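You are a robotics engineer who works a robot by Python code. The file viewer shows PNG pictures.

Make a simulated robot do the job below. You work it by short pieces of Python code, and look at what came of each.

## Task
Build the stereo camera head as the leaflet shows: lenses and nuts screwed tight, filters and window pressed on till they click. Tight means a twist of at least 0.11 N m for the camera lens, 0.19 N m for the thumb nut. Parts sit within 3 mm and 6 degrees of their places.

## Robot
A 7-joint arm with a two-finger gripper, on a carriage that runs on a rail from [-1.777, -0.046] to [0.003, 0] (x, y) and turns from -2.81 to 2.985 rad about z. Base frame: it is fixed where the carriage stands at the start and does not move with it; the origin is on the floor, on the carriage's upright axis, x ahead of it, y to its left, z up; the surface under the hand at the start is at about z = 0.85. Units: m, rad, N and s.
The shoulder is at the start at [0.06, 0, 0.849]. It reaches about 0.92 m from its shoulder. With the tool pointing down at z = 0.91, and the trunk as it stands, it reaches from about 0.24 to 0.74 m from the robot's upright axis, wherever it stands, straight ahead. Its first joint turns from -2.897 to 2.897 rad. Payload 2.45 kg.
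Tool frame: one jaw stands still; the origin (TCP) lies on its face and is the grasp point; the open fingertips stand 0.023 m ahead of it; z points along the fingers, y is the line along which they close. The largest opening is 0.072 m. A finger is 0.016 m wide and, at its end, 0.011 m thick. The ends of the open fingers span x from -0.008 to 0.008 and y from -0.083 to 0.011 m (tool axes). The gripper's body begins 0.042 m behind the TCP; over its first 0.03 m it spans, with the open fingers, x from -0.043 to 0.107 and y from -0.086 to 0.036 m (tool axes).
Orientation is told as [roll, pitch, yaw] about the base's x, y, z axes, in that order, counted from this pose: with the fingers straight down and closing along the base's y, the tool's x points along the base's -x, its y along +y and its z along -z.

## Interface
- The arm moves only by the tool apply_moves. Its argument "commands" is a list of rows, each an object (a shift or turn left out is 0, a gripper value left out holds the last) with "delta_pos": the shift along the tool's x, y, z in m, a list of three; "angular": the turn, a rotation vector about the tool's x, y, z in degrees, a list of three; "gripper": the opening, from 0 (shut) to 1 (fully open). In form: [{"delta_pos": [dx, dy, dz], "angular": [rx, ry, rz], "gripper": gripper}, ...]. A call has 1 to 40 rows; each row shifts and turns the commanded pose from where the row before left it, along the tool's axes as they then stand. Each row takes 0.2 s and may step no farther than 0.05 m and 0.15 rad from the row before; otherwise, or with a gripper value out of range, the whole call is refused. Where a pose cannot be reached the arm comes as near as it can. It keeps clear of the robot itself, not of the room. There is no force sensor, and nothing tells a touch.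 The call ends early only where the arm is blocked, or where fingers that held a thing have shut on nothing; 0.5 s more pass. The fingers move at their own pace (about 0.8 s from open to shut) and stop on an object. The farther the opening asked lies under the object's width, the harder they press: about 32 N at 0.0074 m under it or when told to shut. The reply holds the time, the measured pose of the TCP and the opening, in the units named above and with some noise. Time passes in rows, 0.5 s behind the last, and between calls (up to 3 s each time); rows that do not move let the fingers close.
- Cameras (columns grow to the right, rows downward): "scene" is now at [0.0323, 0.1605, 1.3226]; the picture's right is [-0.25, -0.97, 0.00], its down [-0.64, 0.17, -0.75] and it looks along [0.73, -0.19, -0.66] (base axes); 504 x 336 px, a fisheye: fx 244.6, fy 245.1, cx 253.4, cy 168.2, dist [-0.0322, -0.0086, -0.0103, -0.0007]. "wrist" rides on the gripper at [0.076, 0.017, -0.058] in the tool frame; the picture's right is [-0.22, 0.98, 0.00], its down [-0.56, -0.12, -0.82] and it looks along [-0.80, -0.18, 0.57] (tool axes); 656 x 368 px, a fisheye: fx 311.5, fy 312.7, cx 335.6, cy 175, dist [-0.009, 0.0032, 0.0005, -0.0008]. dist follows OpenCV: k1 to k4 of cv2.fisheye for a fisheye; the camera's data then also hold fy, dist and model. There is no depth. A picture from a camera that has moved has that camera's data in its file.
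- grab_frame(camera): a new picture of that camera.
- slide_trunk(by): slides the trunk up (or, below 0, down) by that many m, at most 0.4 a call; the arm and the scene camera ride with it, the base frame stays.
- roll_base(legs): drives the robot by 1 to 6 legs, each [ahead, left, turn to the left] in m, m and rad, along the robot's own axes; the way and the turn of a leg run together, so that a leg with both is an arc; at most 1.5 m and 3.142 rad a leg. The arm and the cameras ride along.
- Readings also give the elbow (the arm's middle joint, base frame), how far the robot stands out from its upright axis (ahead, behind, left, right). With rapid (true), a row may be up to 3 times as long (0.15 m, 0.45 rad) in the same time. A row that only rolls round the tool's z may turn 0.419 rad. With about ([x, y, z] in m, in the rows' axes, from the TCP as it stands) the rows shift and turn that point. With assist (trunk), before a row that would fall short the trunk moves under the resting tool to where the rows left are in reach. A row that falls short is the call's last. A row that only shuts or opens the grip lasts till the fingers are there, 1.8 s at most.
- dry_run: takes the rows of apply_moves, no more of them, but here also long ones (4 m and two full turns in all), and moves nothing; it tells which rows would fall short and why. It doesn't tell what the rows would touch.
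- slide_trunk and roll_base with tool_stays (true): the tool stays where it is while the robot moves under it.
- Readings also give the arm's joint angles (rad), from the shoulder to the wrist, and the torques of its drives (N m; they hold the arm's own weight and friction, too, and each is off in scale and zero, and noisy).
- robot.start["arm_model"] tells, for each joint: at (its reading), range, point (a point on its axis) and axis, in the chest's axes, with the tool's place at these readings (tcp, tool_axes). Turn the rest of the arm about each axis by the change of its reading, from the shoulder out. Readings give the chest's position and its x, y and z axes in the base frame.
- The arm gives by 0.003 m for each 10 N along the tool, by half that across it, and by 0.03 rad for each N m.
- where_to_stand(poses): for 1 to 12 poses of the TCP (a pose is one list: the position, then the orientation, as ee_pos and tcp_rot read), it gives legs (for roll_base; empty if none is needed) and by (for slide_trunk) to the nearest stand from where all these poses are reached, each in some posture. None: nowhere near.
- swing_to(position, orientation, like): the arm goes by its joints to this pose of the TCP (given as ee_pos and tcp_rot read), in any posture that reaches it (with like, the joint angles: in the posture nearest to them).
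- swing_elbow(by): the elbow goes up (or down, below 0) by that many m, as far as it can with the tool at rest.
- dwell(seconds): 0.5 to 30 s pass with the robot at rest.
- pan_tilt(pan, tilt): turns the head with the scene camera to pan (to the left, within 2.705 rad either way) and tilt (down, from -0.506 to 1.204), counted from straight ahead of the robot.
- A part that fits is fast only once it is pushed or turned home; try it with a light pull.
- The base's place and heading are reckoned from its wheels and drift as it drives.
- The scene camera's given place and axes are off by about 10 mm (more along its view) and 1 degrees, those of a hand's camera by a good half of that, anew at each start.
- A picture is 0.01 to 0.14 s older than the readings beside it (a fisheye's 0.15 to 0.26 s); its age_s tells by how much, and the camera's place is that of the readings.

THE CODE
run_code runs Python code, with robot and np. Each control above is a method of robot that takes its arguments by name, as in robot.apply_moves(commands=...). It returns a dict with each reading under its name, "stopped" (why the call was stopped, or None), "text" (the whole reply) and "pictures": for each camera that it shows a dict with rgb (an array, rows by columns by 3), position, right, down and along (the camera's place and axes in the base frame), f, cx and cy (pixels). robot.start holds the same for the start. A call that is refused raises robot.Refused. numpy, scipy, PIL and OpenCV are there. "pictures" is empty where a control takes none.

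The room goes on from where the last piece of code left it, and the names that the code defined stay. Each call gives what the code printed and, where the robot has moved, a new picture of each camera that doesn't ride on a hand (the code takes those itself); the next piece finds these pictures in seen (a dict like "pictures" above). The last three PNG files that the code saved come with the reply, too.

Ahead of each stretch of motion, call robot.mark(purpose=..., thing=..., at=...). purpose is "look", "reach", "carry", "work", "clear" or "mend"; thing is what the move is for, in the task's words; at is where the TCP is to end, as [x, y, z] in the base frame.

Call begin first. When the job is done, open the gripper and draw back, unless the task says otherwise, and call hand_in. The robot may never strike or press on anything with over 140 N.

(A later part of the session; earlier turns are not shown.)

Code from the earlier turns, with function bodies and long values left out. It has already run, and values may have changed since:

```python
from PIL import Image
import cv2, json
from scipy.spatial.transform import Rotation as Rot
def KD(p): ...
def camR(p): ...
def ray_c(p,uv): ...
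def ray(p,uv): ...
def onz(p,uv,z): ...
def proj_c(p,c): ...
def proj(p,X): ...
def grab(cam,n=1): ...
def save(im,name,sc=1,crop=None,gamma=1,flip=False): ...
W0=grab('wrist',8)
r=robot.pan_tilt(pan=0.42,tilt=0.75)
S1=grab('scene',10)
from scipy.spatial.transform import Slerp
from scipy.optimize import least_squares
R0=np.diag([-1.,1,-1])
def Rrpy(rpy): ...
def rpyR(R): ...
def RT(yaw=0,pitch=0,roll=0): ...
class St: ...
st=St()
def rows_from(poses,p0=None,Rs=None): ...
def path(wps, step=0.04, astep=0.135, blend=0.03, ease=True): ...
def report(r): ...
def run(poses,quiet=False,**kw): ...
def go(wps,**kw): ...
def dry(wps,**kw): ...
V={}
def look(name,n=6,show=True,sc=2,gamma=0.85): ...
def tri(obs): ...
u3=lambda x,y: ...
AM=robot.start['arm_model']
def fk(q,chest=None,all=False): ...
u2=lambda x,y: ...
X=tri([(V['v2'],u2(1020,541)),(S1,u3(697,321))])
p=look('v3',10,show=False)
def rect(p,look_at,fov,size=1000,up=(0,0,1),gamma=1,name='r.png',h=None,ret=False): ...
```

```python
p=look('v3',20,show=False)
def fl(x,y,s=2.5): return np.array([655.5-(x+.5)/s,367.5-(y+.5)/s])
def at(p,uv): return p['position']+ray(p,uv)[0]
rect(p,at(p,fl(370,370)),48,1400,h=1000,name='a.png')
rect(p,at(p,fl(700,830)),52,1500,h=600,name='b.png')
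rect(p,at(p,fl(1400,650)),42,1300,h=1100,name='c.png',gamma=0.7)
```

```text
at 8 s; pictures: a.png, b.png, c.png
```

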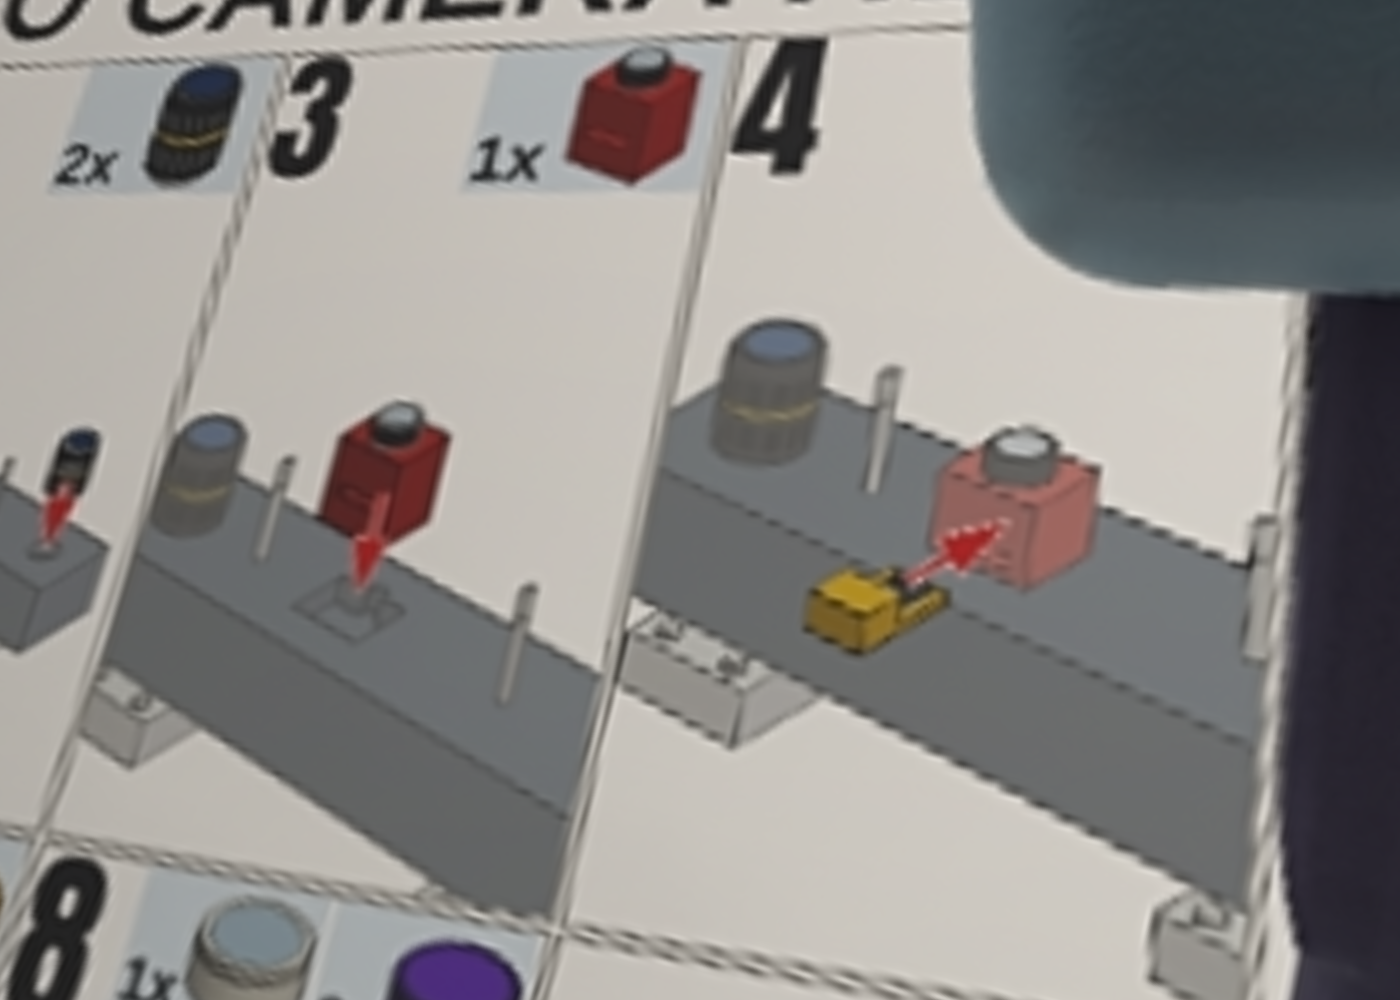

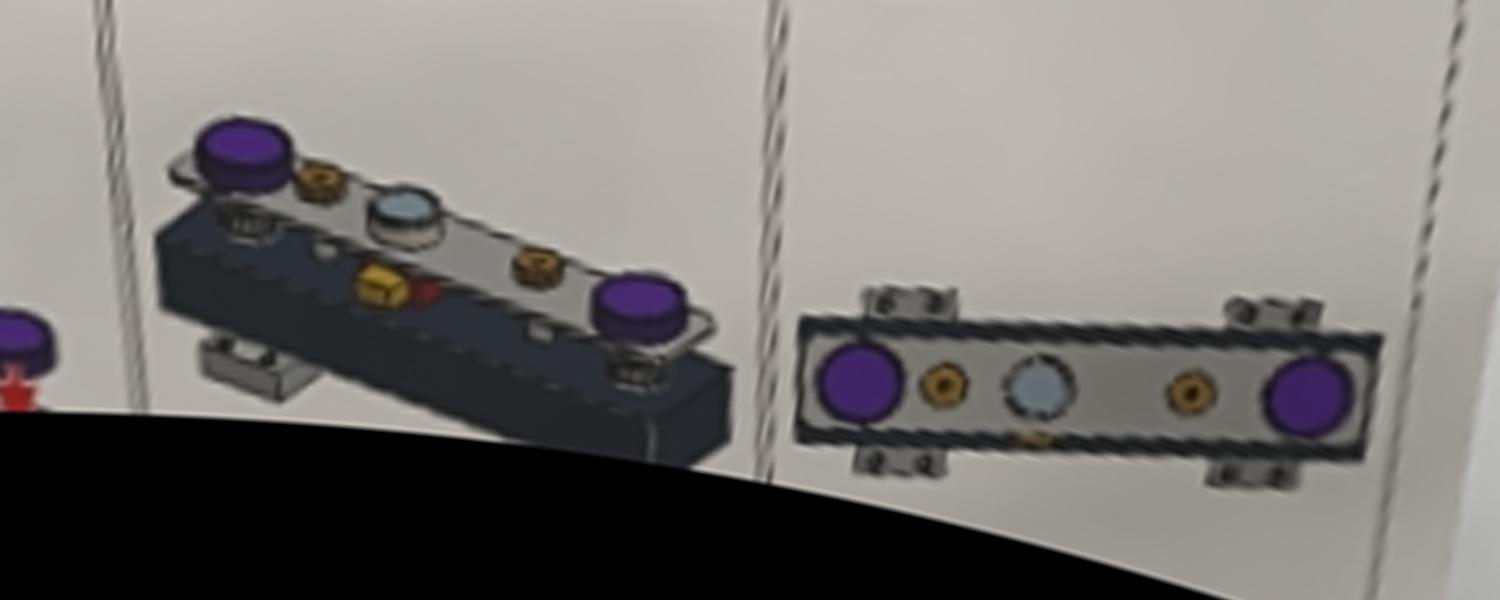

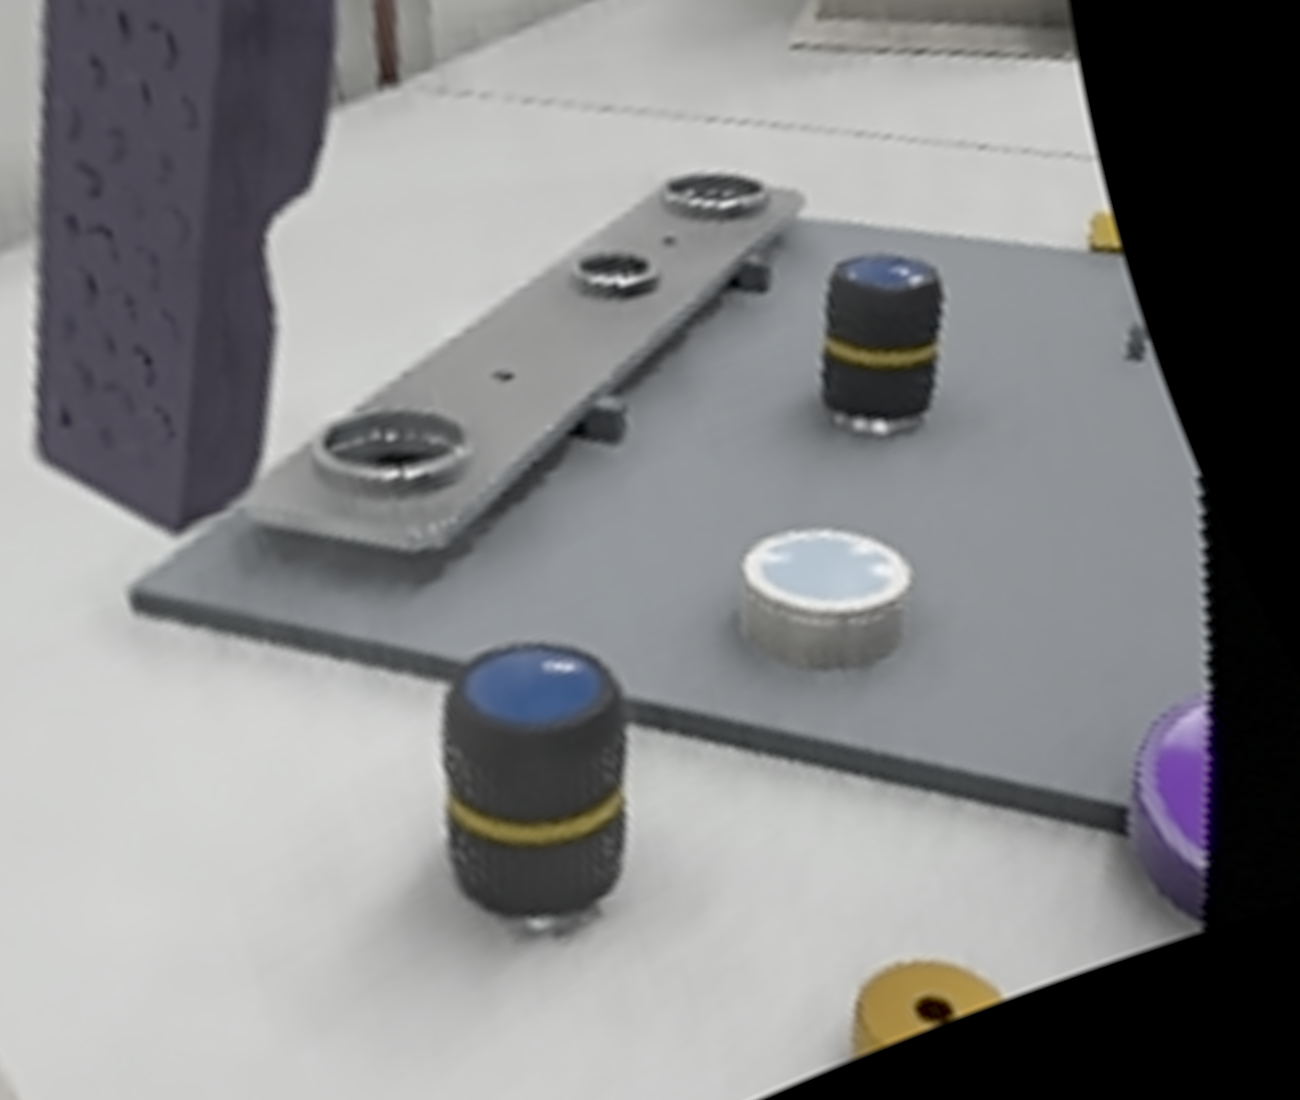

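```python
from PIL import ImageDraw
# nominal hand-eye from the given data
for n,p in V.items():
    R=Rrpy(p['rot']); print(n,R.T@(p['position']-p['ee']),Rot.from_matrix(R.T@camR(p)).as_rotvec())
HE_t0=np.mean([Rrpy(p['rot']).T@(p['position']-p['ee']) for p in V.values()],0)
HE_R0=Rot.from_matrix([Rrpy(p['rot']).T@camR(p) for p in V.values()]).mean().as_matrix()
def tile(p,c,half=12,sc=12,label='',gamma=0.7,pts=None,lines=None):
    x0,y0=int(round(c[0]))-half,int(round(c[1]))-half; n=2*half+1
    im=cv2.copyMakeBorder(p['rgb'].astype(np.float32),200,200,200,200,cv2.BORDER_CONSTANT)[y0+200:y0+200+n,x0+200:x0+200+n]
    im=cv2.resize(im,None,fx=sc,fy=sc,interpolation=cv2.INTER_CUBIC)
    I=Image.fromarray((255*(np.clip(im,0,255)/255)**gamma).astype(np.uint8)); d=ImageDraw.Draw(I)
    f=lambda u:((u[0]-x0+.5)*sc-.5,(u[1]-y0+.5)*sc-.5)
    stp=5 if half<20 else 10 if half<70 else 20
    for k in range(n):
        if (x0+k)%stp==0: d.line([((k+.5)*sc,0),((k+.5)*sc,6)],fill=(255,0,0)); d.text(((k+.5)*sc-8,7),str(x0+k),fill=(255,0,0))
        if (y0+k)%stp==0: d.line([(0,(k+.5)*sc),(6,(k+.5)*sc)],fill=(255,0,0)); d.text((8,(k+.5)*sc-5),str(y0+k),fill=(255,0,0))
    for u in ([] if pts is None else pts):
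        x,y=f(u); d.ellipse([x-1.5,y-1.5,x+1.5,y+1.5],fill=(0,255,0))
    for l in ([] if lines is None else lines): d.line([f(u) for u in l],fill=(255,0,255),width=1)
    d.text((30,n*sc-14),label,fill=(0,0,255))
    return I
def sheet(ts,name,cols=5):
    w,h=ts[0].size; rows=(len(ts)+cols-1)//cols; S=Image.new('RGB',(w*min(cols,len(ts)),h*rows))
    for i,t in enumerate(ts): S.paste(t,((i%cols)*w,(i//cols)*h))
    S.save(name)
p=V['v1']
def box(x,y,z):
    c=np.array([[a,b,d] for a in x for b in y for d in z]); E=[(0,1),(2,3),(4,5),(6,7),(0,2),(1,3),(4,6),(5,7),(0,4),(1,5),(2,6),(3,7)]
    return [np.linspace(c[i],c[j],8) for i,j in E]
L=[proj_c(p,(l-HE_t0)@HE_R0) for l in box((-.008,.008),(0,.011),(-.023,.023))+box((-.008,.008),(-.083,-.072),(-.023,.023))]
sheet([tile(W0,(155,205),80,5,lines=L,gamma=.5),tile(W0,(365,180),80,5,lines=L,gamma=.5)],'a.png')
```

```text
w0 [ 0.0765  0.0183 -0.0578] [-0.6835 -0.8477  1.6346]
v1 [ 0.0754  0.0197 -0.0581] [-0.6823 -0.8494  1.6359]
v2 [ 0.076   0.0179 -0.0577] [-0.6829 -0.8531  1.6363]
v3 [ 0.0751  0.017  -0.0575] [-0.6846 -0.8506  1.6362]
at 8 s; pictures: a.png
```

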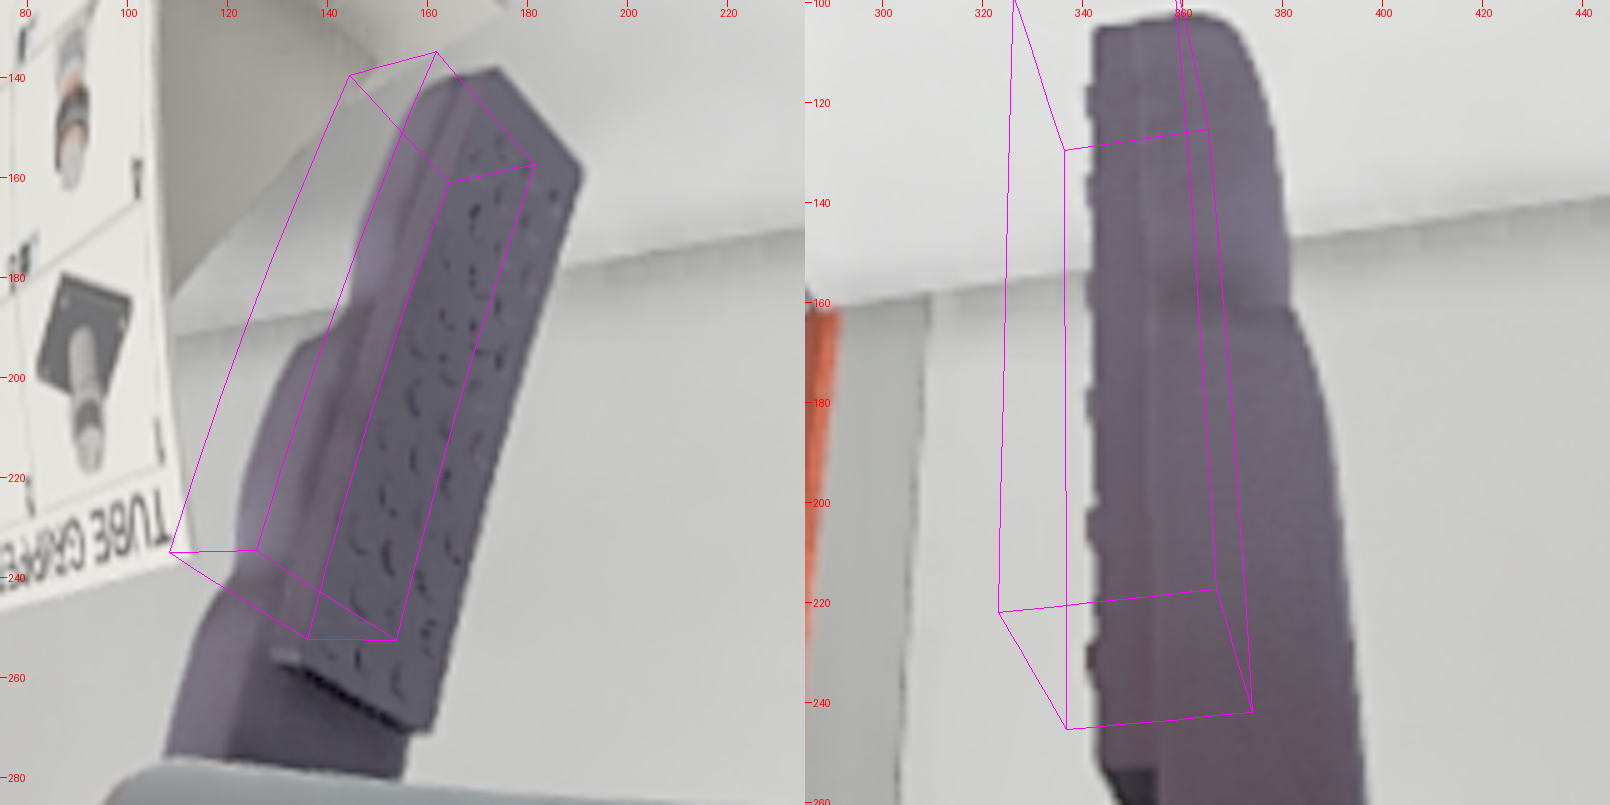

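```python
for i in range(2):
    r=robot.dwell(seconds=0.5); report(r)
    p=robot.grab_frame(camera='wrist')['pictures']['wrist']; R=Rrpy(r['tcp_rot']); print(p['position'],R.T@(p['position']-r['ee_pos']))
print(V['v3']['position']); print(r['text'])
for l in st.log:
    P,T=fk(l[0]['joint angles'],l[0]['chest position']); print(P-l[0]['ee_pos'],np.degrees(Rot.from_matrix(T@Rrpy(l[0]['tcp_rot']).T).as_rotvec()),l[0]['chest position'])
```

```text
t 8.2 pos [0.484  0.4391 1.0201] rpy [  0.   -13.75  -6.13] w 0.072 | err mm [-1.  -0.9  0.1] deg [ 0.03  0.25 -0.13] stop None
   q [-0.702, 0.614, 0.325, 0.986, -0.935, 1.749, 0.552] tau [-0.2, -32.7, 1.75, -11.65, -0.27, -0.06, 0.05]
[0.3997 0.4653 1.0581] [ 0.0751  0.017  -0.0575]
t 8.7 pos [0.4839 0.4391 1.0202] rpy [  0.   -13.75  -6.13] w 0.072 | err mm [-1.1 -0.9  0.2] deg [ 0.03  0.25 -0.13] stop None
   q [-0.702, 0.614, 0.325, 0.986, -0.935, 1.749, 0.552] tau [-0.54, -32.18, 1.64, -11.93, -0.21, -0.07, 0.07]
[0.3997 0.4652 1.0582] [ 0.075   0.017  -0.0575]
[0.3997 0.4653 1.0585]
time_s: 8.7
ee_pos: [0.4839, 0.4391, 1.0202]
tcp_rot: [0.0, -0.24, -0.107]
grip_width: 0.072
joint angles: [-0.702, 0.614, 0.325, 0.986, -0.935, 1.749, 0.552]
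joint torques: [-0.54, -32.18, 1.64, -11.93, -0.21, -0.07, 0.07]
elbow: [0.2533, 0.1824, 1.1601]
trunk travel left (down, up): [-0.332, 0.258]
robot x, y, heading: [0.0004, -0.0032, -0.001]
stands out: [0.517, 1.99, 0.506, 0.219]
chest position: [-0.0001, 0.0005, 0.8482]
chest axes: [[1.0, 0.0, 0.0], [0.0, 1.0, 0.0], [0.0, 0.0, 1.0]]
head pan, tilt: [0.421, 0.749]
[-0.      0.0014 -0.0011] [-0.0744  0.0066  0.023 ] [0.0, 0.0005, 0.8482]
[-0.0005  0.0007 -0.0011] [ 0.0348 -0.0039  0.0083] [-0.0002, 0.0004, 0.8482]
[ 0.001   0.0009 -0.0021] [ 0.053  -0.0168  0.0549] [-0.0002, 0.0004, 0.8482]
at 9 s; pictures: scene
```

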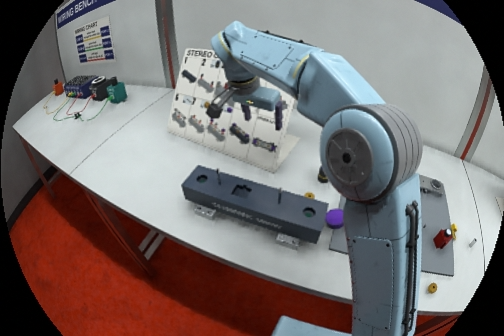

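```python
C0={'ph1':{'w0':u2(811,70.5),'v1':u2(610,374.5),'v3':fl(1452,502)},
'ph2':{'w0':u2(995,53),'v1':u2(791.5,349.5),'v2':u2(367.5,439),'v3':fl(1363,545)},
'nutA':{'v1':u2(1064,91),'v2':u2(564,236),'v3':fl(1427,911)},
'lensA':{'v1':u2(1046,230),'v2':u2(543,379),'v3':fl(1327,697)},
'lensB':{'v2':u2(250,378),'v3':fl(1542,547)},
'win':{'v1':u2(889,191),'v2':u2(400,327),'v3':fl(1471,686)},
'sp1':{'v1':u2(583.5,83),'v2':u2(154,224)},
'sp2':{'v1':u2(290,236),'v2':u2(44,289)},
'm1':{'w0':u2(683,129),'v1':u2(519,409)},
'm2':{'w0':u2(1109,85),'v1':u2(941,354),'v2':u2(520,462),'v3':fl(1177,592)},
'm3':{'v1':u2(331,43),'v2':u2(46,155)},
'red':{'v1':u2(427,173),'v2':u2(83,274)}}
ts=[tile(V[v],uv,12,10,k+' '+v,pts=[uv]) for k,o in C0.items() for v,uv in o.items()]
sheet(ts[:18],'a.png',6); sheet(ts[18:],'b.png',6)
for k,o in C0.items():
    X=tri([(V[v],uv) for v,uv in o.items()]); print(k,X,[(proj(V[v],X)[0]-uv).round(1) for v,uv in o.items()])
```

```text
ph1 [ 0.6138 -0.0735  0.8729] [array([-0.6, -1.3]), array([ 0.2, -0. ]), array([0.6, 0.8])]
ph2 [0.6099 0.0637 0.8738] [array([-0.9, -1.7]), array([-0.2, -0.7]), array([0.7, 1.7]), array([0.2, 0.5])]
nutA [0.4348 0.2572 0.8645] [array([-0.4, -1.5]), array([0.1, 1.8]), array([ 0.3, -0.2])]
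lensA [0.5156 0.2372 0.8942] [array([-0.7, -1.9]), array([0.4, 1.9]), array([0.1, 0.2])]
lensB [0.5118 0.0102 0.8996] [array([-0.,  0.]), array([-0., -0.])]
win [0.4915 0.1375 0.8715] [array([ 0.3, -0.8]), array([-0.9,  0.8]), array([ 0.7, -0.5])]
sp1 [ 0.388  -0.0242  0.8834] [array([-0.7, -1.7]), array([0.5, 1.3])]
sp2 [ 0.4375 -0.2785  0.8674] [array([-0.3, -0.6]), array([0.2, 0.5])]
m1 [ 0.6605 -0.1735  0.8546] [array([-0.5, -0.6]), array([0.5, 0.6])]
m2 [0.6506 0.184  0.858 ] [array([-1. , -1.7]), array([-0.2, -1. ]), array([0.9, 1.9]), array([0.2, 1.1])]
m3 [ 0.3217 -0.1844  0.8467] [array([-0.6, -1. ]), array([0.4, 0.8])]
red [ 0.4097 -0.1244  0.8996] [array([-1., -2.]), array([0.6, 1.6])]
at 9 s; pictures: a.png, b.png
```

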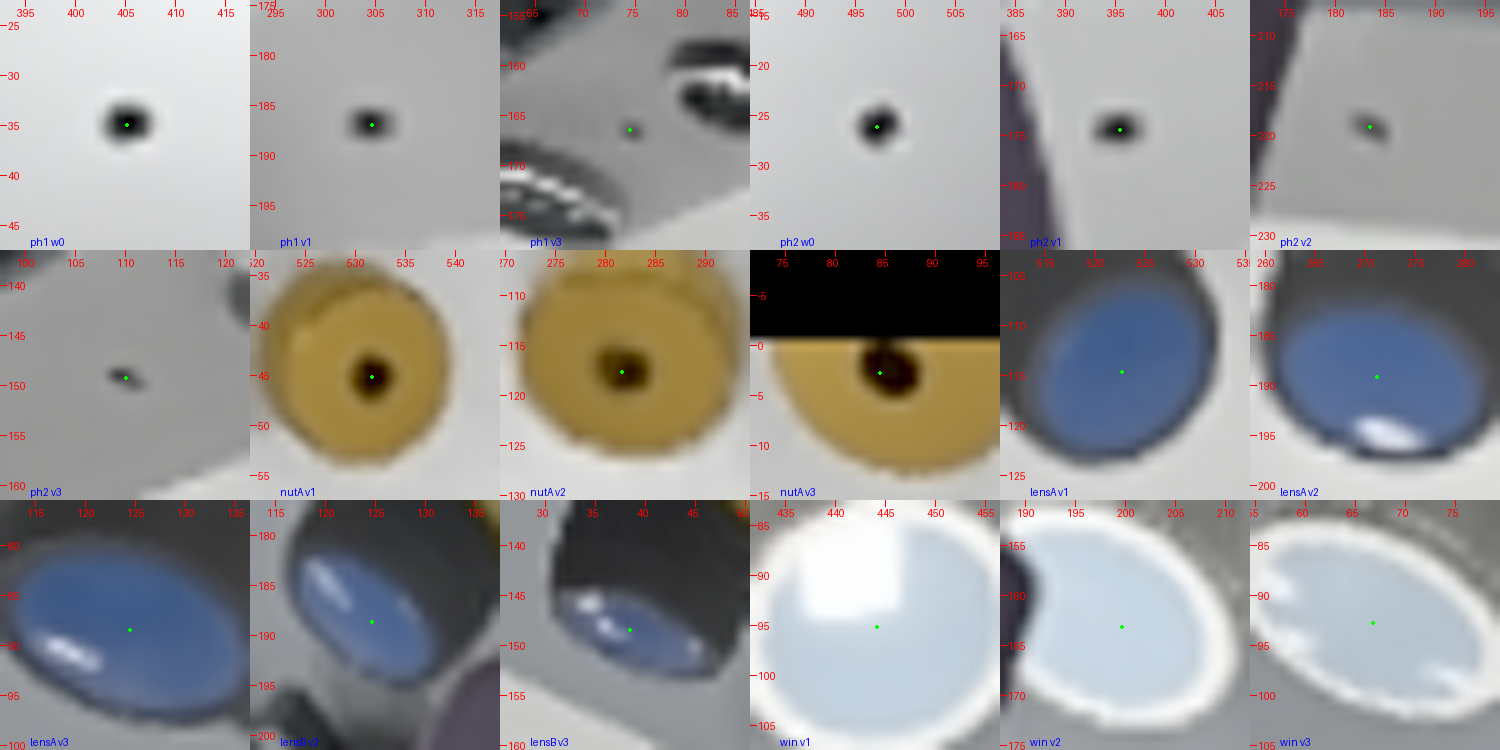

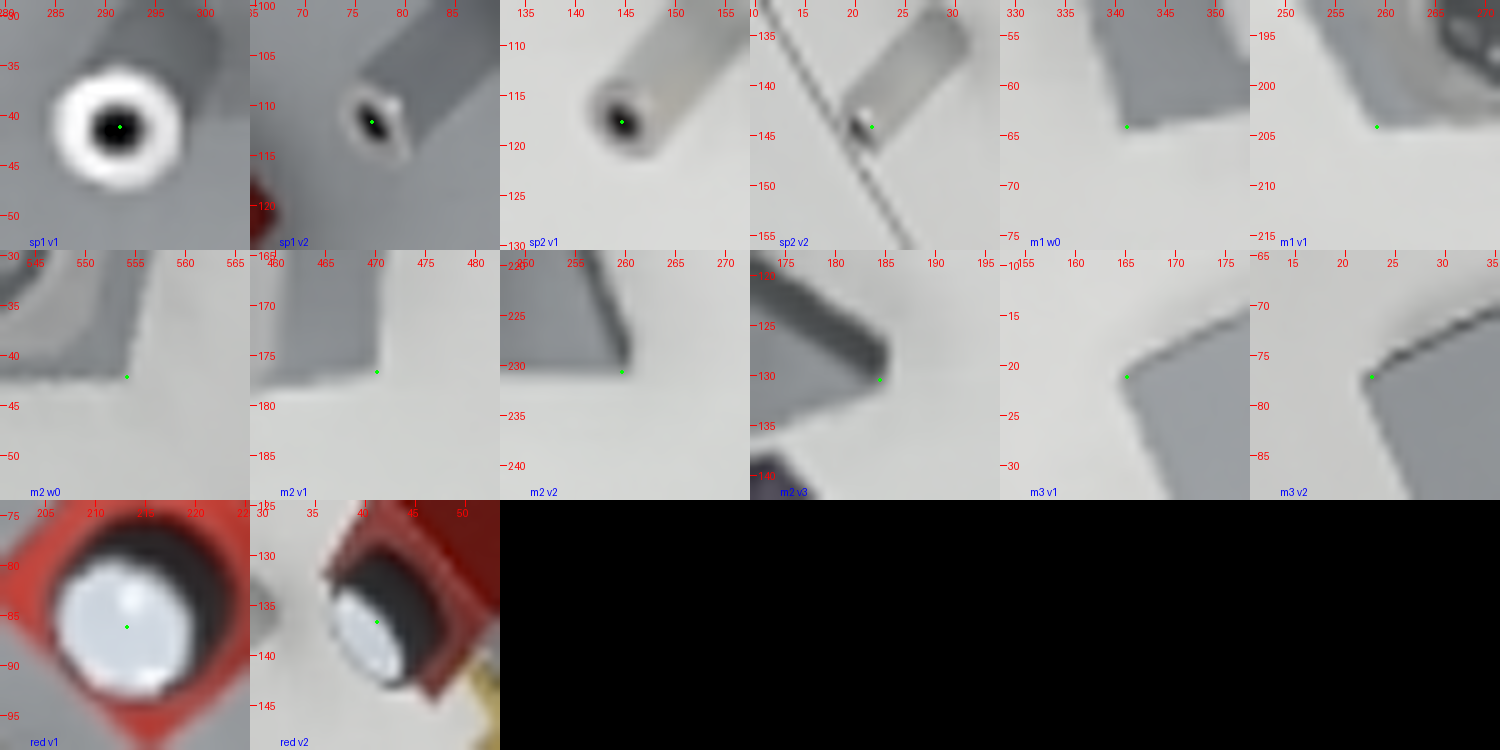

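```python
OB={k:dict(o) for k,o in C0.items()}
OB['nutA']['v3']=(85.4,2.3); OB['nutA']['v2']=(281.8,117.4); OB['lensA']['v1']=(522.8,114.5);OB['lensA']['v2']=(271.6,189.4);OB['lensA']['v3']=(124.2,88.4)
OB['lensB']={'v2':(124.2,187.9),'v3':(39.2,148.8)}; OB['win']={'v1':(444.0,94.8),'v3':(66.7,92.8)}
OB['sp1']={'v1':(291.3,41.4),'v2':(76.8,111.9)}; OB['sp2']={'v1':(144.7,117.7),'v2':(20.4,144.3)}
OB['m1']={'w0':(340.8,64.8),'v1':(258.9,204.5)}; OB['m2']={'w0':(554.4,42.5),'v1':(470.3,176.8),'v2':(260.2,231.0),'v3':(185.4,130.8)}
OB['m3']={'v1':(164.3,21.5),'v2':(21.5,77.7)}; OB['red']={'v1':(212.8,86.3),'v2':(40.4,138.0)}; OB['ph1']['v3']=(74.8,166.6)
HE_tn=np.array([0.076,0.017,-0.058])
def toolpose(p,src):
    if src=='ee': return p['ee'],Rrpy(p['rot'])
    R=camR(p)@HE_R0.T; return p['position']-R@HE_tn,R
FO=np.array([(174.0,137.7),(191.5,158.7),(342.0,105.0),(135.5,257.5),(161,270.7),(342.8,252.5)])
def ba(src,wf=1.0,verbose=True):
    keys=list(OB); X0=np.array([tri([(V[v],uv) for v,uv in OB[k].items()]) for k in keys])
    TP={v:toolpose(V[v],src) for v in V}
    def res(x):
        t=HE_tn+x[:3];R=HE_R0@Rot.from_rotvec(x[3:6]).as_matrix();hw,zt,zu,dy=x[6:10];X=x[10:].reshape(-1,3);o=[]
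        for k,P in zip(keys,X):
            for v,uv in OB[k].items():
                e,T=TP[v]; o+=list((proj_c(V[v],(((P-e)@T-t)@R)[None])[0]-uv)/.3)
        F=np.array([[hw,-.072-dy,zt],[-hw,-.072-dy,zt],[hw,dy,zt],[hw,-.072-dy,zu],[-hw,-.072-dy,zu],[hw,dy,zu]])
        o+=list(((proj_c(W0,(F-t)@R)-FO)/.5*wf).ravel())
        return np.r_[o,x[:3]/.006,x[3:6]/.012,(hw-.008)/.0004,(zt-.023)/.0003,(zu+.026)/.01,dy/.0003]
    s=least_squares(res,np.r_[np.zeros(6),.008,.023,-.026,0,X0.ravel()],x_scale=1e-3)
    x=s.x; sd=np.sqrt(np.diag(np.linalg.inv(s.jac.T@s.jac)))
    print(src,wf,'cost',round(2*s.cost,1),'dof',len(s.fun)-len(x),'t',(HE_tn+x[:3])*1e3,'r',np.degrees(x[3:6]),x[6:10]*1e3,'sd',sd[:3]*1e3,np.degrees(sd[3:6]))
    if verbose:
        print(' fing',s.fun[-22:-10]*.5)
        for k,P in zip(keys,x[10:].reshape(-1,3)): print('  ',k,P)
    return x,s
for src in ('ee','cam'):
    ba(src,0,False); x,s=ba(src,1)
```

```text
ee 0 cost 14.5 dof 38 t [ 82.7907  17.9006 -59.1846] r [ 0.3891 -0.1899 -0.6934] [  8.  23. -26.  -0.] sd [0.6231 1.7532 1.771 ] [0.2644 0.1248 0.0498]
ee 1 cost 57.6 dof 38 t [ 80.9421  15.1104 -59.9826] r [ 0.2759  0.0434 -0.584 ] [  7.4992  23.1843 -31.2655   0.8976] sd [0.4125 0.2768 0.6352] [0.1489 0.0938 0.0324]
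 fing [ 0.6111  0.2314  0.4986 -0.0207 -0.3043  0.4675 -0.3886 -1.1984  0.0539  0.569  -0.0514  0.4133]
   ph1 [ 0.6087 -0.078   0.8743]
   ph2 [0.6049 0.06   0.8743]
   nutA [0.4284 0.2535 0.8649]
   lensA [0.5092 0.2343 0.8953]
   lensB [0.5074 0.0082 0.9031]
   win [0.4848 0.1319 0.8734]
   sp1 [ 0.3844 -0.0298  0.8858]
   sp2 [ 0.4327 -0.279   0.8761]
   m1 [ 0.6563 -0.1791  0.8556]
   m2 [0.646  0.1816 0.8569]
   m3 [ 0.3179 -0.1891  0.8546]
   red [ 0.4062 -0.1285  0.9056]
cam 0 cost 19.5 dof 38 t [ 78.9283   8.9656 -59.9161] r [ 0.4236 -0.0985 -0.527 ] [  8.  23. -26.  -0.] sd [0.6218 1.7291 1.741 ] [0.2656 0.125  0.0493]
cam 1 cost 53.5 dof 38 t [ 79.8021  14.4229 -58.2873] r [-0.1192 -0.023  -0.5378] [  7.385   22.787  -30.6095   0.3492] sd [0.4116 0.2776 0.6329] [0.1486 0.0938 0.0325]
 fing [ 0.2467  0.0509  0.2888 -0.3131 -0.1401  0.1093 -0.263  -1.206   0.2607  0.3192  0.1463  0.6354]
   ph1 [ 0.6107 -0.0772  0.8754]
   ph2 [0.6066 0.0602 0.8757]
   nutA [0.4314 0.2533 0.8648]
   lensA [0.5116 0.2342 0.8958]
   lensB [0.5104 0.0059 0.9026]
   win [0.4873 0.1328 0.874 ]
   sp1 [ 0.3862 -0.0278  0.8872]
   sp2 [ 0.4335 -0.2743  0.8791]
   m1 [ 0.659  -0.1783  0.8559]
   m2 [0.6477 0.1812 0.8586]
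   m3 [ 0.3203 -0.1863  0.8556]
   red [ 0.4075 -0.1254  0.9075]
at 9 s; pictures: none, as the robot has not moved
```

```python
def tcp_for(c,R,r,z): 
    p=np.array([c[0],c[1],z])+R[:,1]*r; return p
LA=np.array([0.5106,0.2342])
Rg=RT(70)
robot.mark(purpose='reach',thing='camera lens',at=list(tcp_for(LA,Rg,.015,.893)))
go([(tcp_for(LA,Rg,.020,.955),Rg,0.65)]); p=look('v4')
def campose(p): 
    e,T=toolpose(p,'cam'); print('  cam-derived err mm',((e-st.p)*1e3).round(1),np.degrees(Rot.from_matrix(T@st.R.T).as_rotvec()).round(2),' cam-ee',((e-p['ee'])*1e3).round(1))
campose(p)
```

```text
t 11.5 pos [0.4915 0.2408 0.956 ] rpy [-0.11  0.11 70.24] w 0.0467 | err mm [-0.3 -0.2  1. ] deg [-0.15 -0.07  0.24] stop None
   q [-0.045, 0.417, 0.658, 1.576, -0.693, 1.47, -0.901] tau [-0.27, -23.18, 2.5, -11.74, -0.2, 0.03, 0.1]
  cam-derived err mm [0.1 1.3 0.5] [-0.19 -0.28  0.24]  cam-ee [ 0.4  1.6 -0.5]
at 11 s; pictures: scene, v4.png
```

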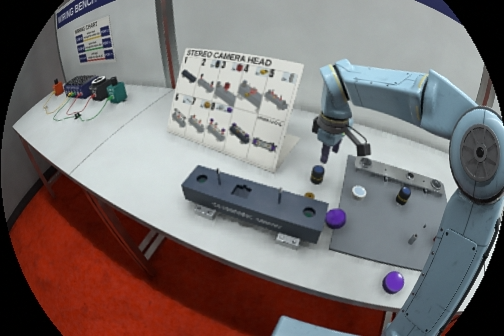

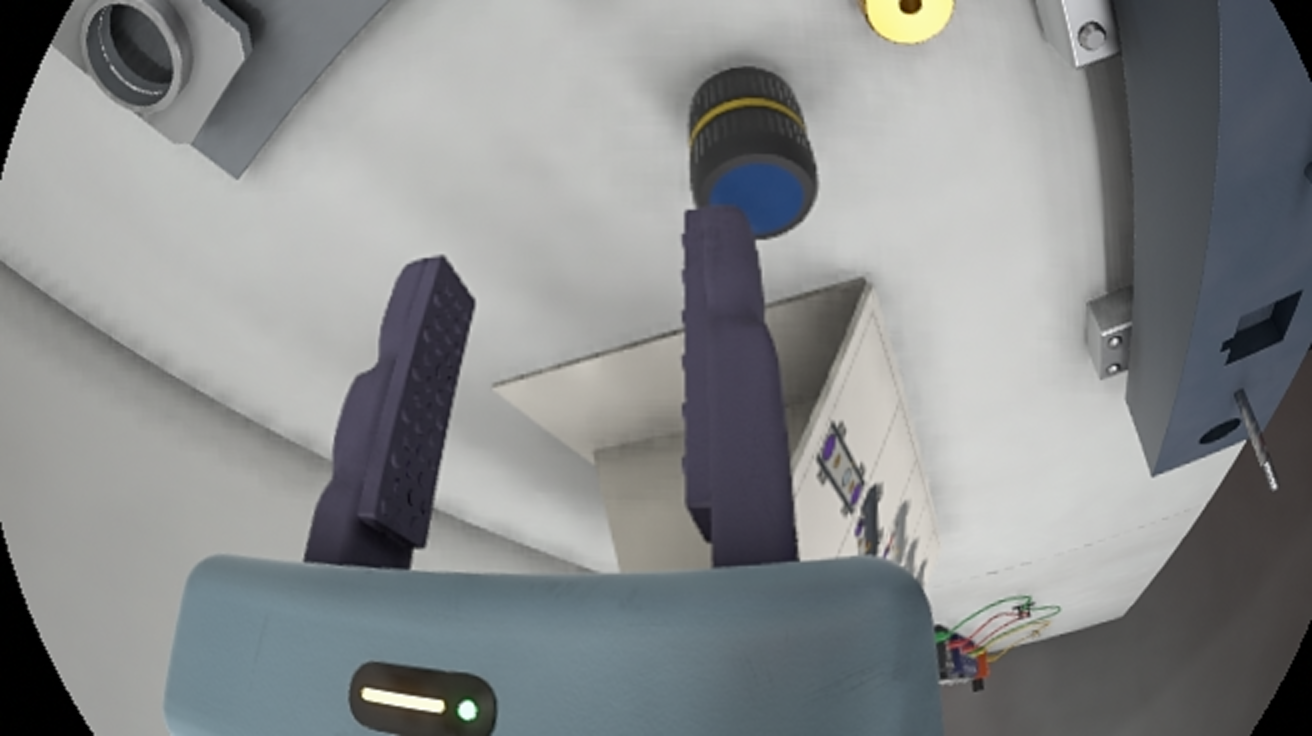

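```python
S2=grab('scene',8)
sheet([tile(S1,(325,170),45,8),tile(S2,(325,170),45,8)],'a.png')
print(onz(p,u2(757,197),.896),onz(p,u2(910,4),.865),onz(p,u2(238,179),.857))
p2=look('v4b',4)
```

```text
[0.4867 0.2735 0.896 ] [0.4306 0.2584 0.865 ] [0.6469 0.1877 0.857 ]
at 11 s; pictures: a.png, v4b.png
```

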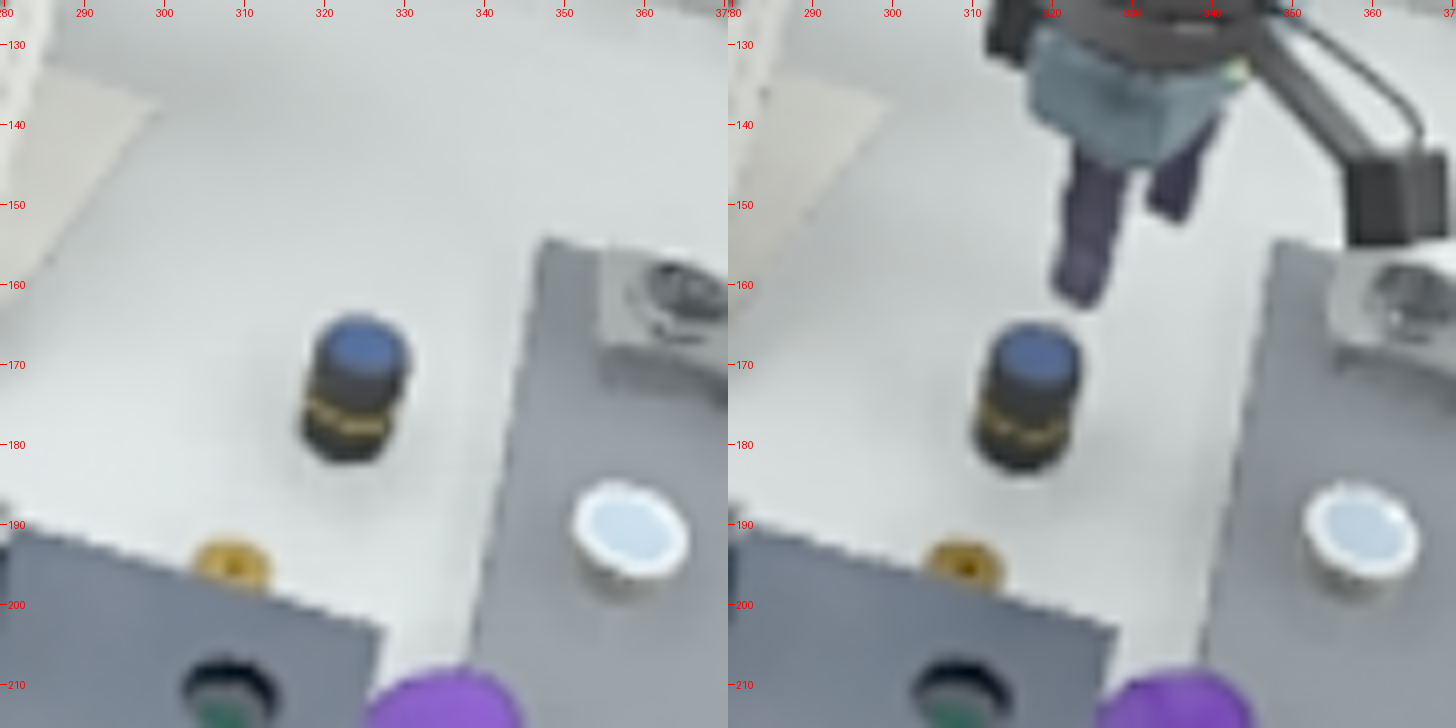

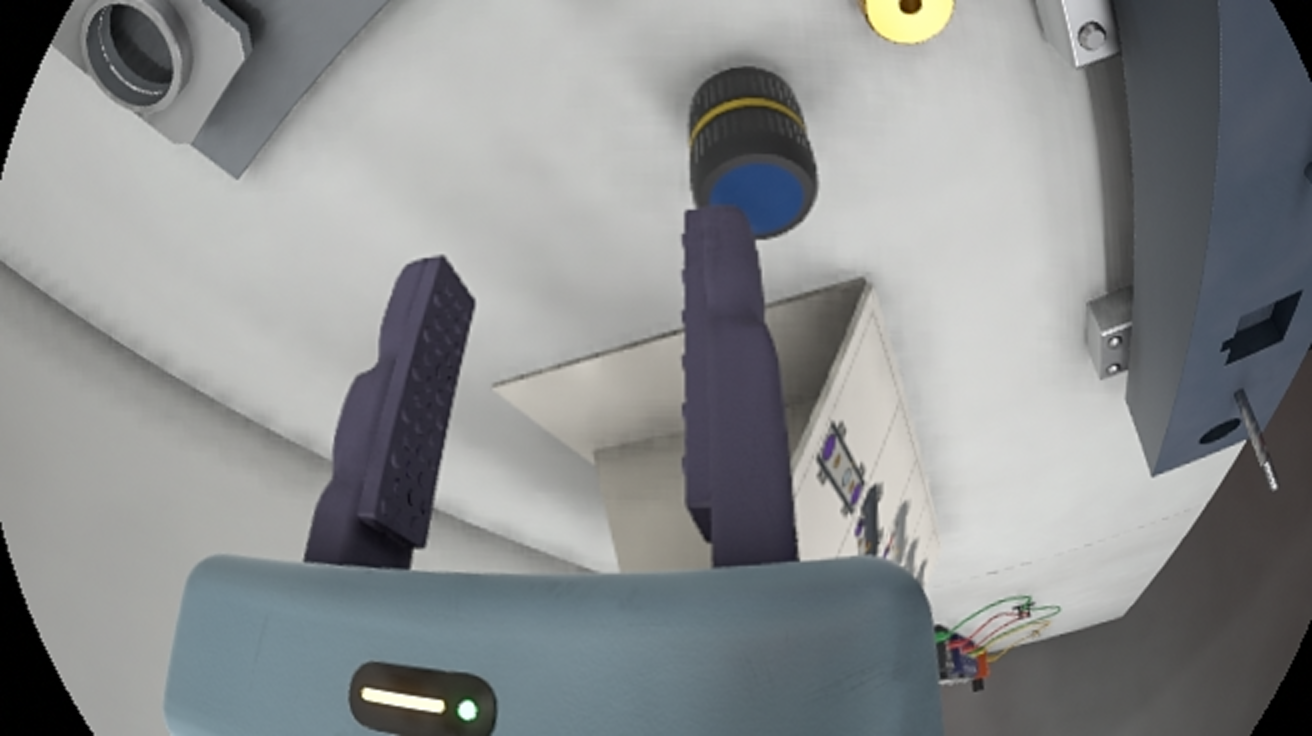

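```python
print(onz(S1,(324.7,167.7),.896),onz(S2,(317.8,168.8),.896),onz(S1,(308.7,195.3),.865),onz(S2,(309.2,195.4),.865))
print(S1['position'],S2['position'],S1['along'],S2['along'])
print(tri([(S2,(317.8,168.8)),(p,u2(757,197))]))
d=np.abs(S1['rgb']-S2['rgb']).max(2); save(np.dstack([d*3]*3),'a.png',3)
print(p['position'])
```

```text
[0.5207 0.2382 0.896 ] [0.5083 0.255  0.896 ] [0.4385 0.2562 0.865 ] [0.4384 0.2551 0.865 ]
[0.0258 0.2229 1.3199] [0.0258 0.2231 1.3196] [ 0.6689  0.2987 -0.6807] [ 0.6688  0.2987 -0.6808]
[0.4789 0.2529 0.9215]
[0.4499 0.1768 1.0135]
at 11 s; pictures: a.png
```

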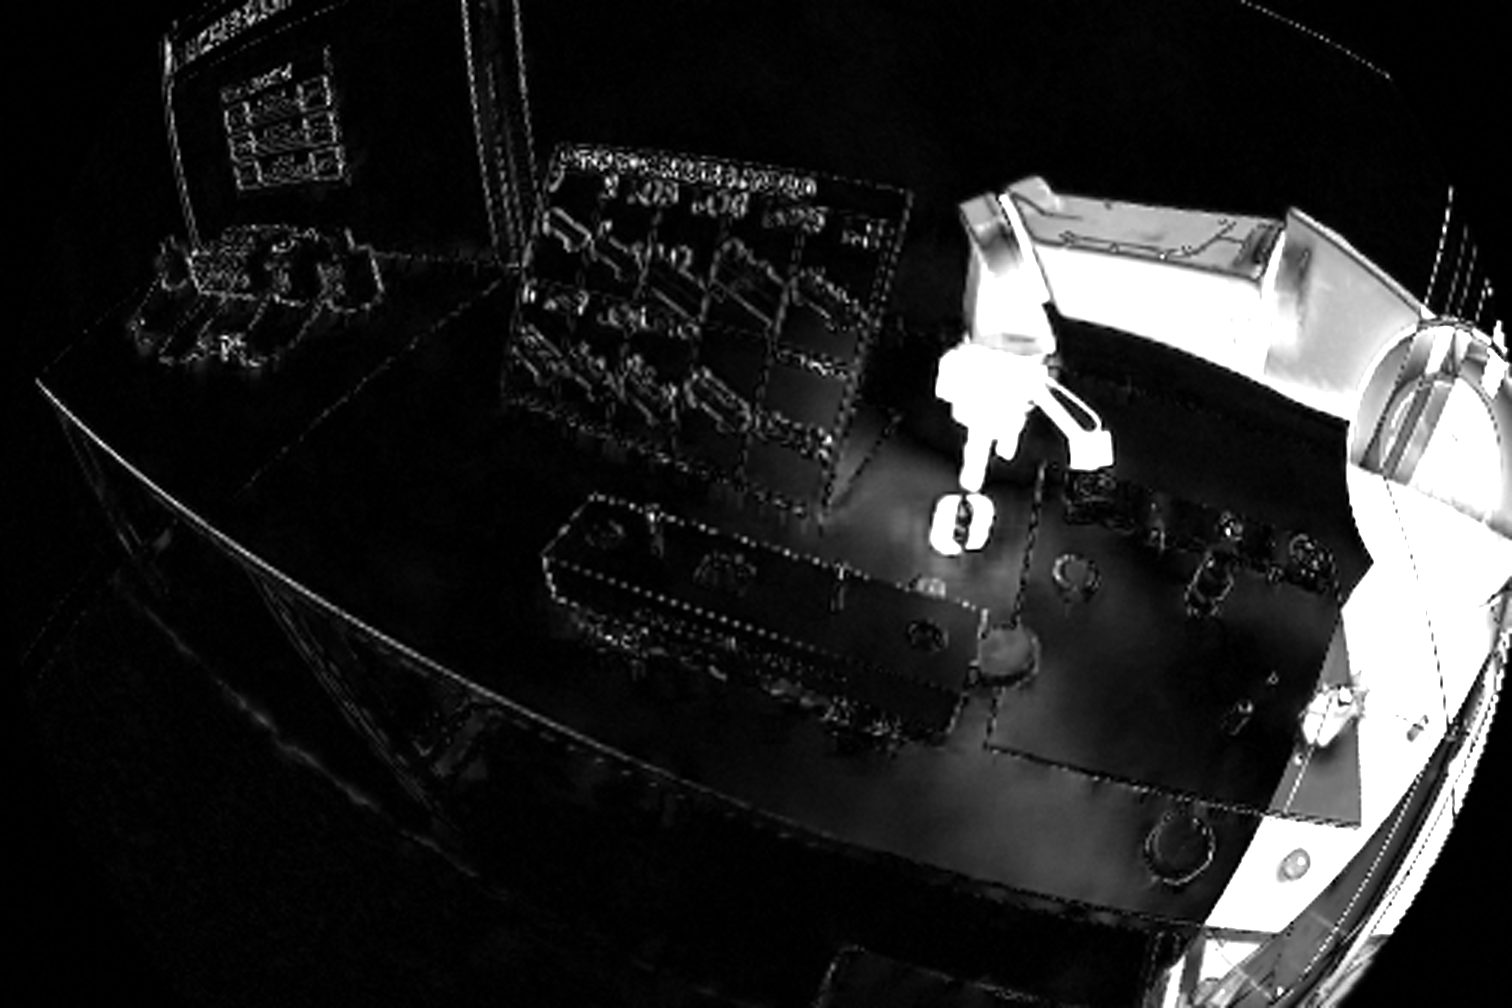

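```python
st.r=robot.dwell(seconds=1.0); report(st.r)
S2=grab('scene',8); p=look('v4b',6); campose(p)
sheet([tile(S1,(325,170),45,8),tile(S2,(325,170),45,8)],'a.png')
```

```text
t 12.5 pos [0.4916 0.2407 0.956 ] rpy [-0.23  0.11 70.13] w 0.0467 | err mm [-0.2 -0.3  1. ] deg [-0.19 -0.18  0.13] stop None
   q [-0.045, 0.417, 0.658, 1.576, -0.693, 1.471, -0.899] tau [-0.02, -24.53, 3.02, -11.74, -0.14, -0.03, 0.12]
  cam-derived err mm [0.1 1.1 0.4] [-0.22 -0.27  0.14]  cam-ee [ 0.3  1.5 -0.6]
at 12 s; pictures: scene, v4b.png, a.png
```

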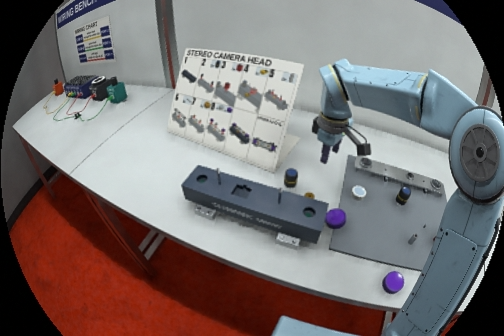

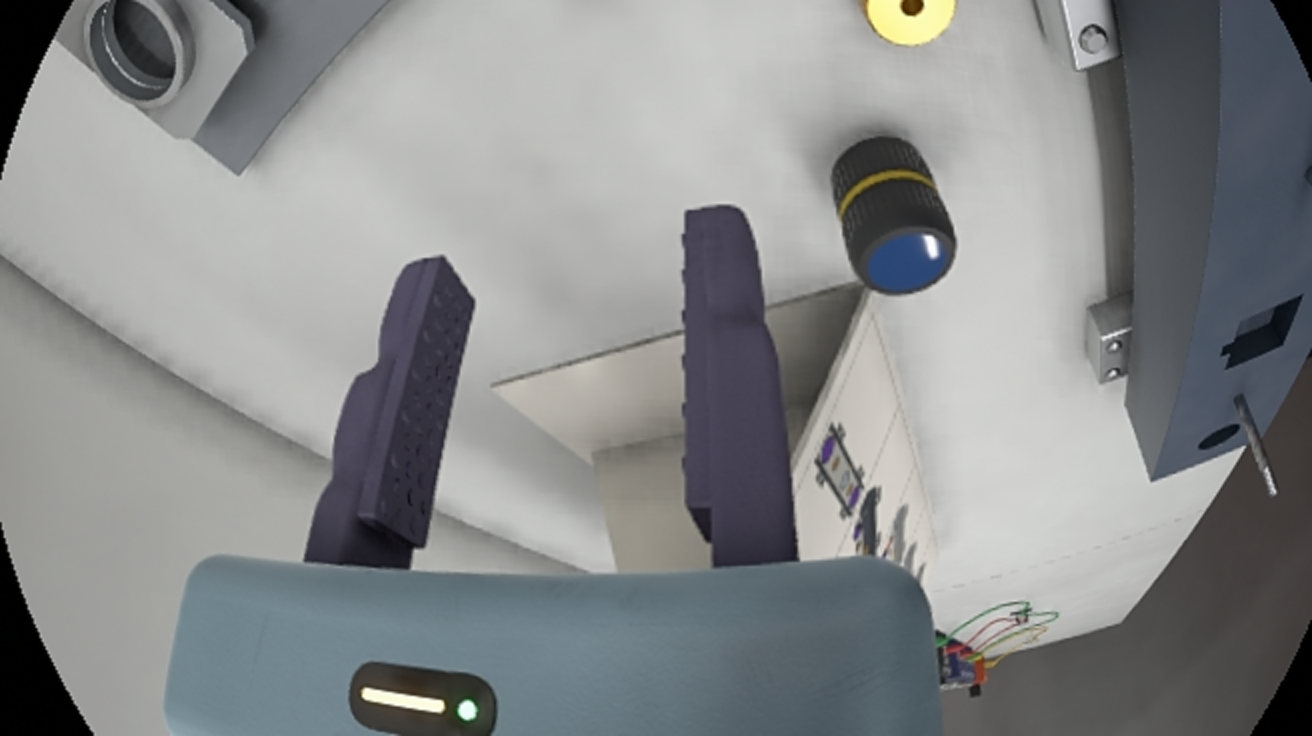

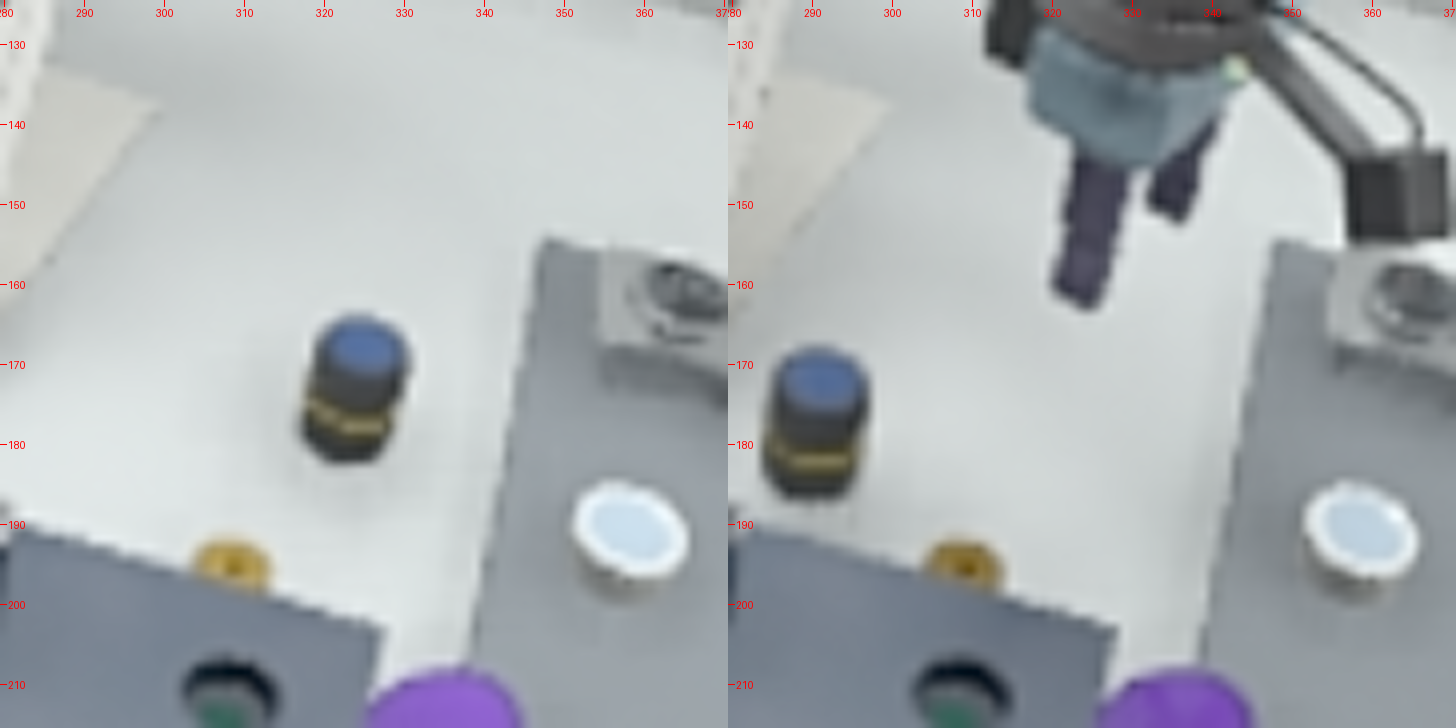

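```python
HE={'t':np.array([.0802,.0147,-.0590]),'R':HE_R0@Rot.from_rotvec(np.radians([0.05,0,-.55])).as_matrix(),'src':'cam'}
def cal(p,src=None):
    if isinstance(p,str): p=V[p]
    e,T=toolpose(p,src or HE['src']); q=dict(p); R=T@HE['R']; q['position']=e+T@HE['t']; q['right'],q['down'],q['along']=R.T; q['e']=e;q['T']=T; return q
c=cal('v4b')
print(onz(c,u2(903,262),.896),onz(S2,(291.2,172.2),.896)-[.010,.004,0])
print(onz(c,u2(912,6),.865),onz(c,u2(241,175),.857))
c2=cal('v2')
for n,a,b in [('holeL',(1075,121),(1219,437)),('studL base',(980,110),(1240,399)),('studL top',(1026,161),(1274,494)),('corner',(1117,203),(1152,481))]:
    print(n,tri([(c2,u2(*a)),(c,u2(*b))]))
for z in (.91,.915): print(onz(c2,[u2(473,117),u2(1075,121),u2(630,104),u2(980,110),u2(418,201),u2(1117,203),u2(381,47),u2(1156,54)],z))
```

```text
[0.4613 0.311  0.896 ] [0.4574 0.3118 0.896 ]
[0.4315 0.2537 0.865 ] [0.6482 0.1829 0.857 ]
holeL [0.331  0.4878 0.9194]
studL base [0.3316 0.4409 0.9209]
studL top [0.3319 0.4411 0.966 ]
corner [0.3665 0.5242 0.9195]
[[0.3402 0.235  0.91  ]
 [0.3339 0.4938 0.91  ]
 [0.3391 0.3018 0.91  ]
 [0.3352 0.4458 0.91  ]
 [0.379  0.1984 0.91  ]
 [0.3718 0.5326 0.91  ]
 [0.3032 0.1995 0.91  ]
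 [0.2948 0.5293 0.91  ]]
[[0.3383 0.2371 0.915 ]
 [0.3321 0.4905 0.915 ]
 [0.3372 0.3025 0.915 ]
 [0.3335 0.4435 0.915 ]
 [0.3763 0.2013 0.915 ]
 [0.3693 0.5284 0.915 ]
 [0.3021 0.2024 0.915 ]
 [0.2939 0.5252 0.915 ]]
at 12 s; pictures: none, as the robot has not moved
```

```python
def hold(n=1,g=None): return [(st.p.copy(),st.R.copy(),g)]*n
def go(wps,settle=2,**kw):
    ps=path(wps,**kw); ps+=[(ps[-1][0],ps[-1][1],None)]*settle
    return run(ps)
LA=np.array([0.4613,0.311])
robot.mark(purpose='reach',thing='camera lens',at=list(tcp_for(LA,Rg,.015,.893)))
go([(tcp_for(LA,Rg,.019,.937),Rg)]); p=look('v5'); campose(p)
```

```text
t 13.7 pos [0.4439 0.3158 0.9369] rpy [-0.23  0.11 70.13] w 0.0467 | err mm [ 0.5 -1.7 -0.1] deg [-0.19 -0.18  0.13] stop None
   q [-0.22, 0.442, 0.67, 1.604, -0.7, 1.419, -0.677] tau [0.2, -24.81, 3.63, -11.2, -0.02, -0.07, 0.04]
  cam-derived err mm [-0.5 -0.6  0. ] [-0.2  -0.2   0.06]  cam-ee [-1.   1.1  0.1]
at 14 s; pictures: scene, v5.png
```

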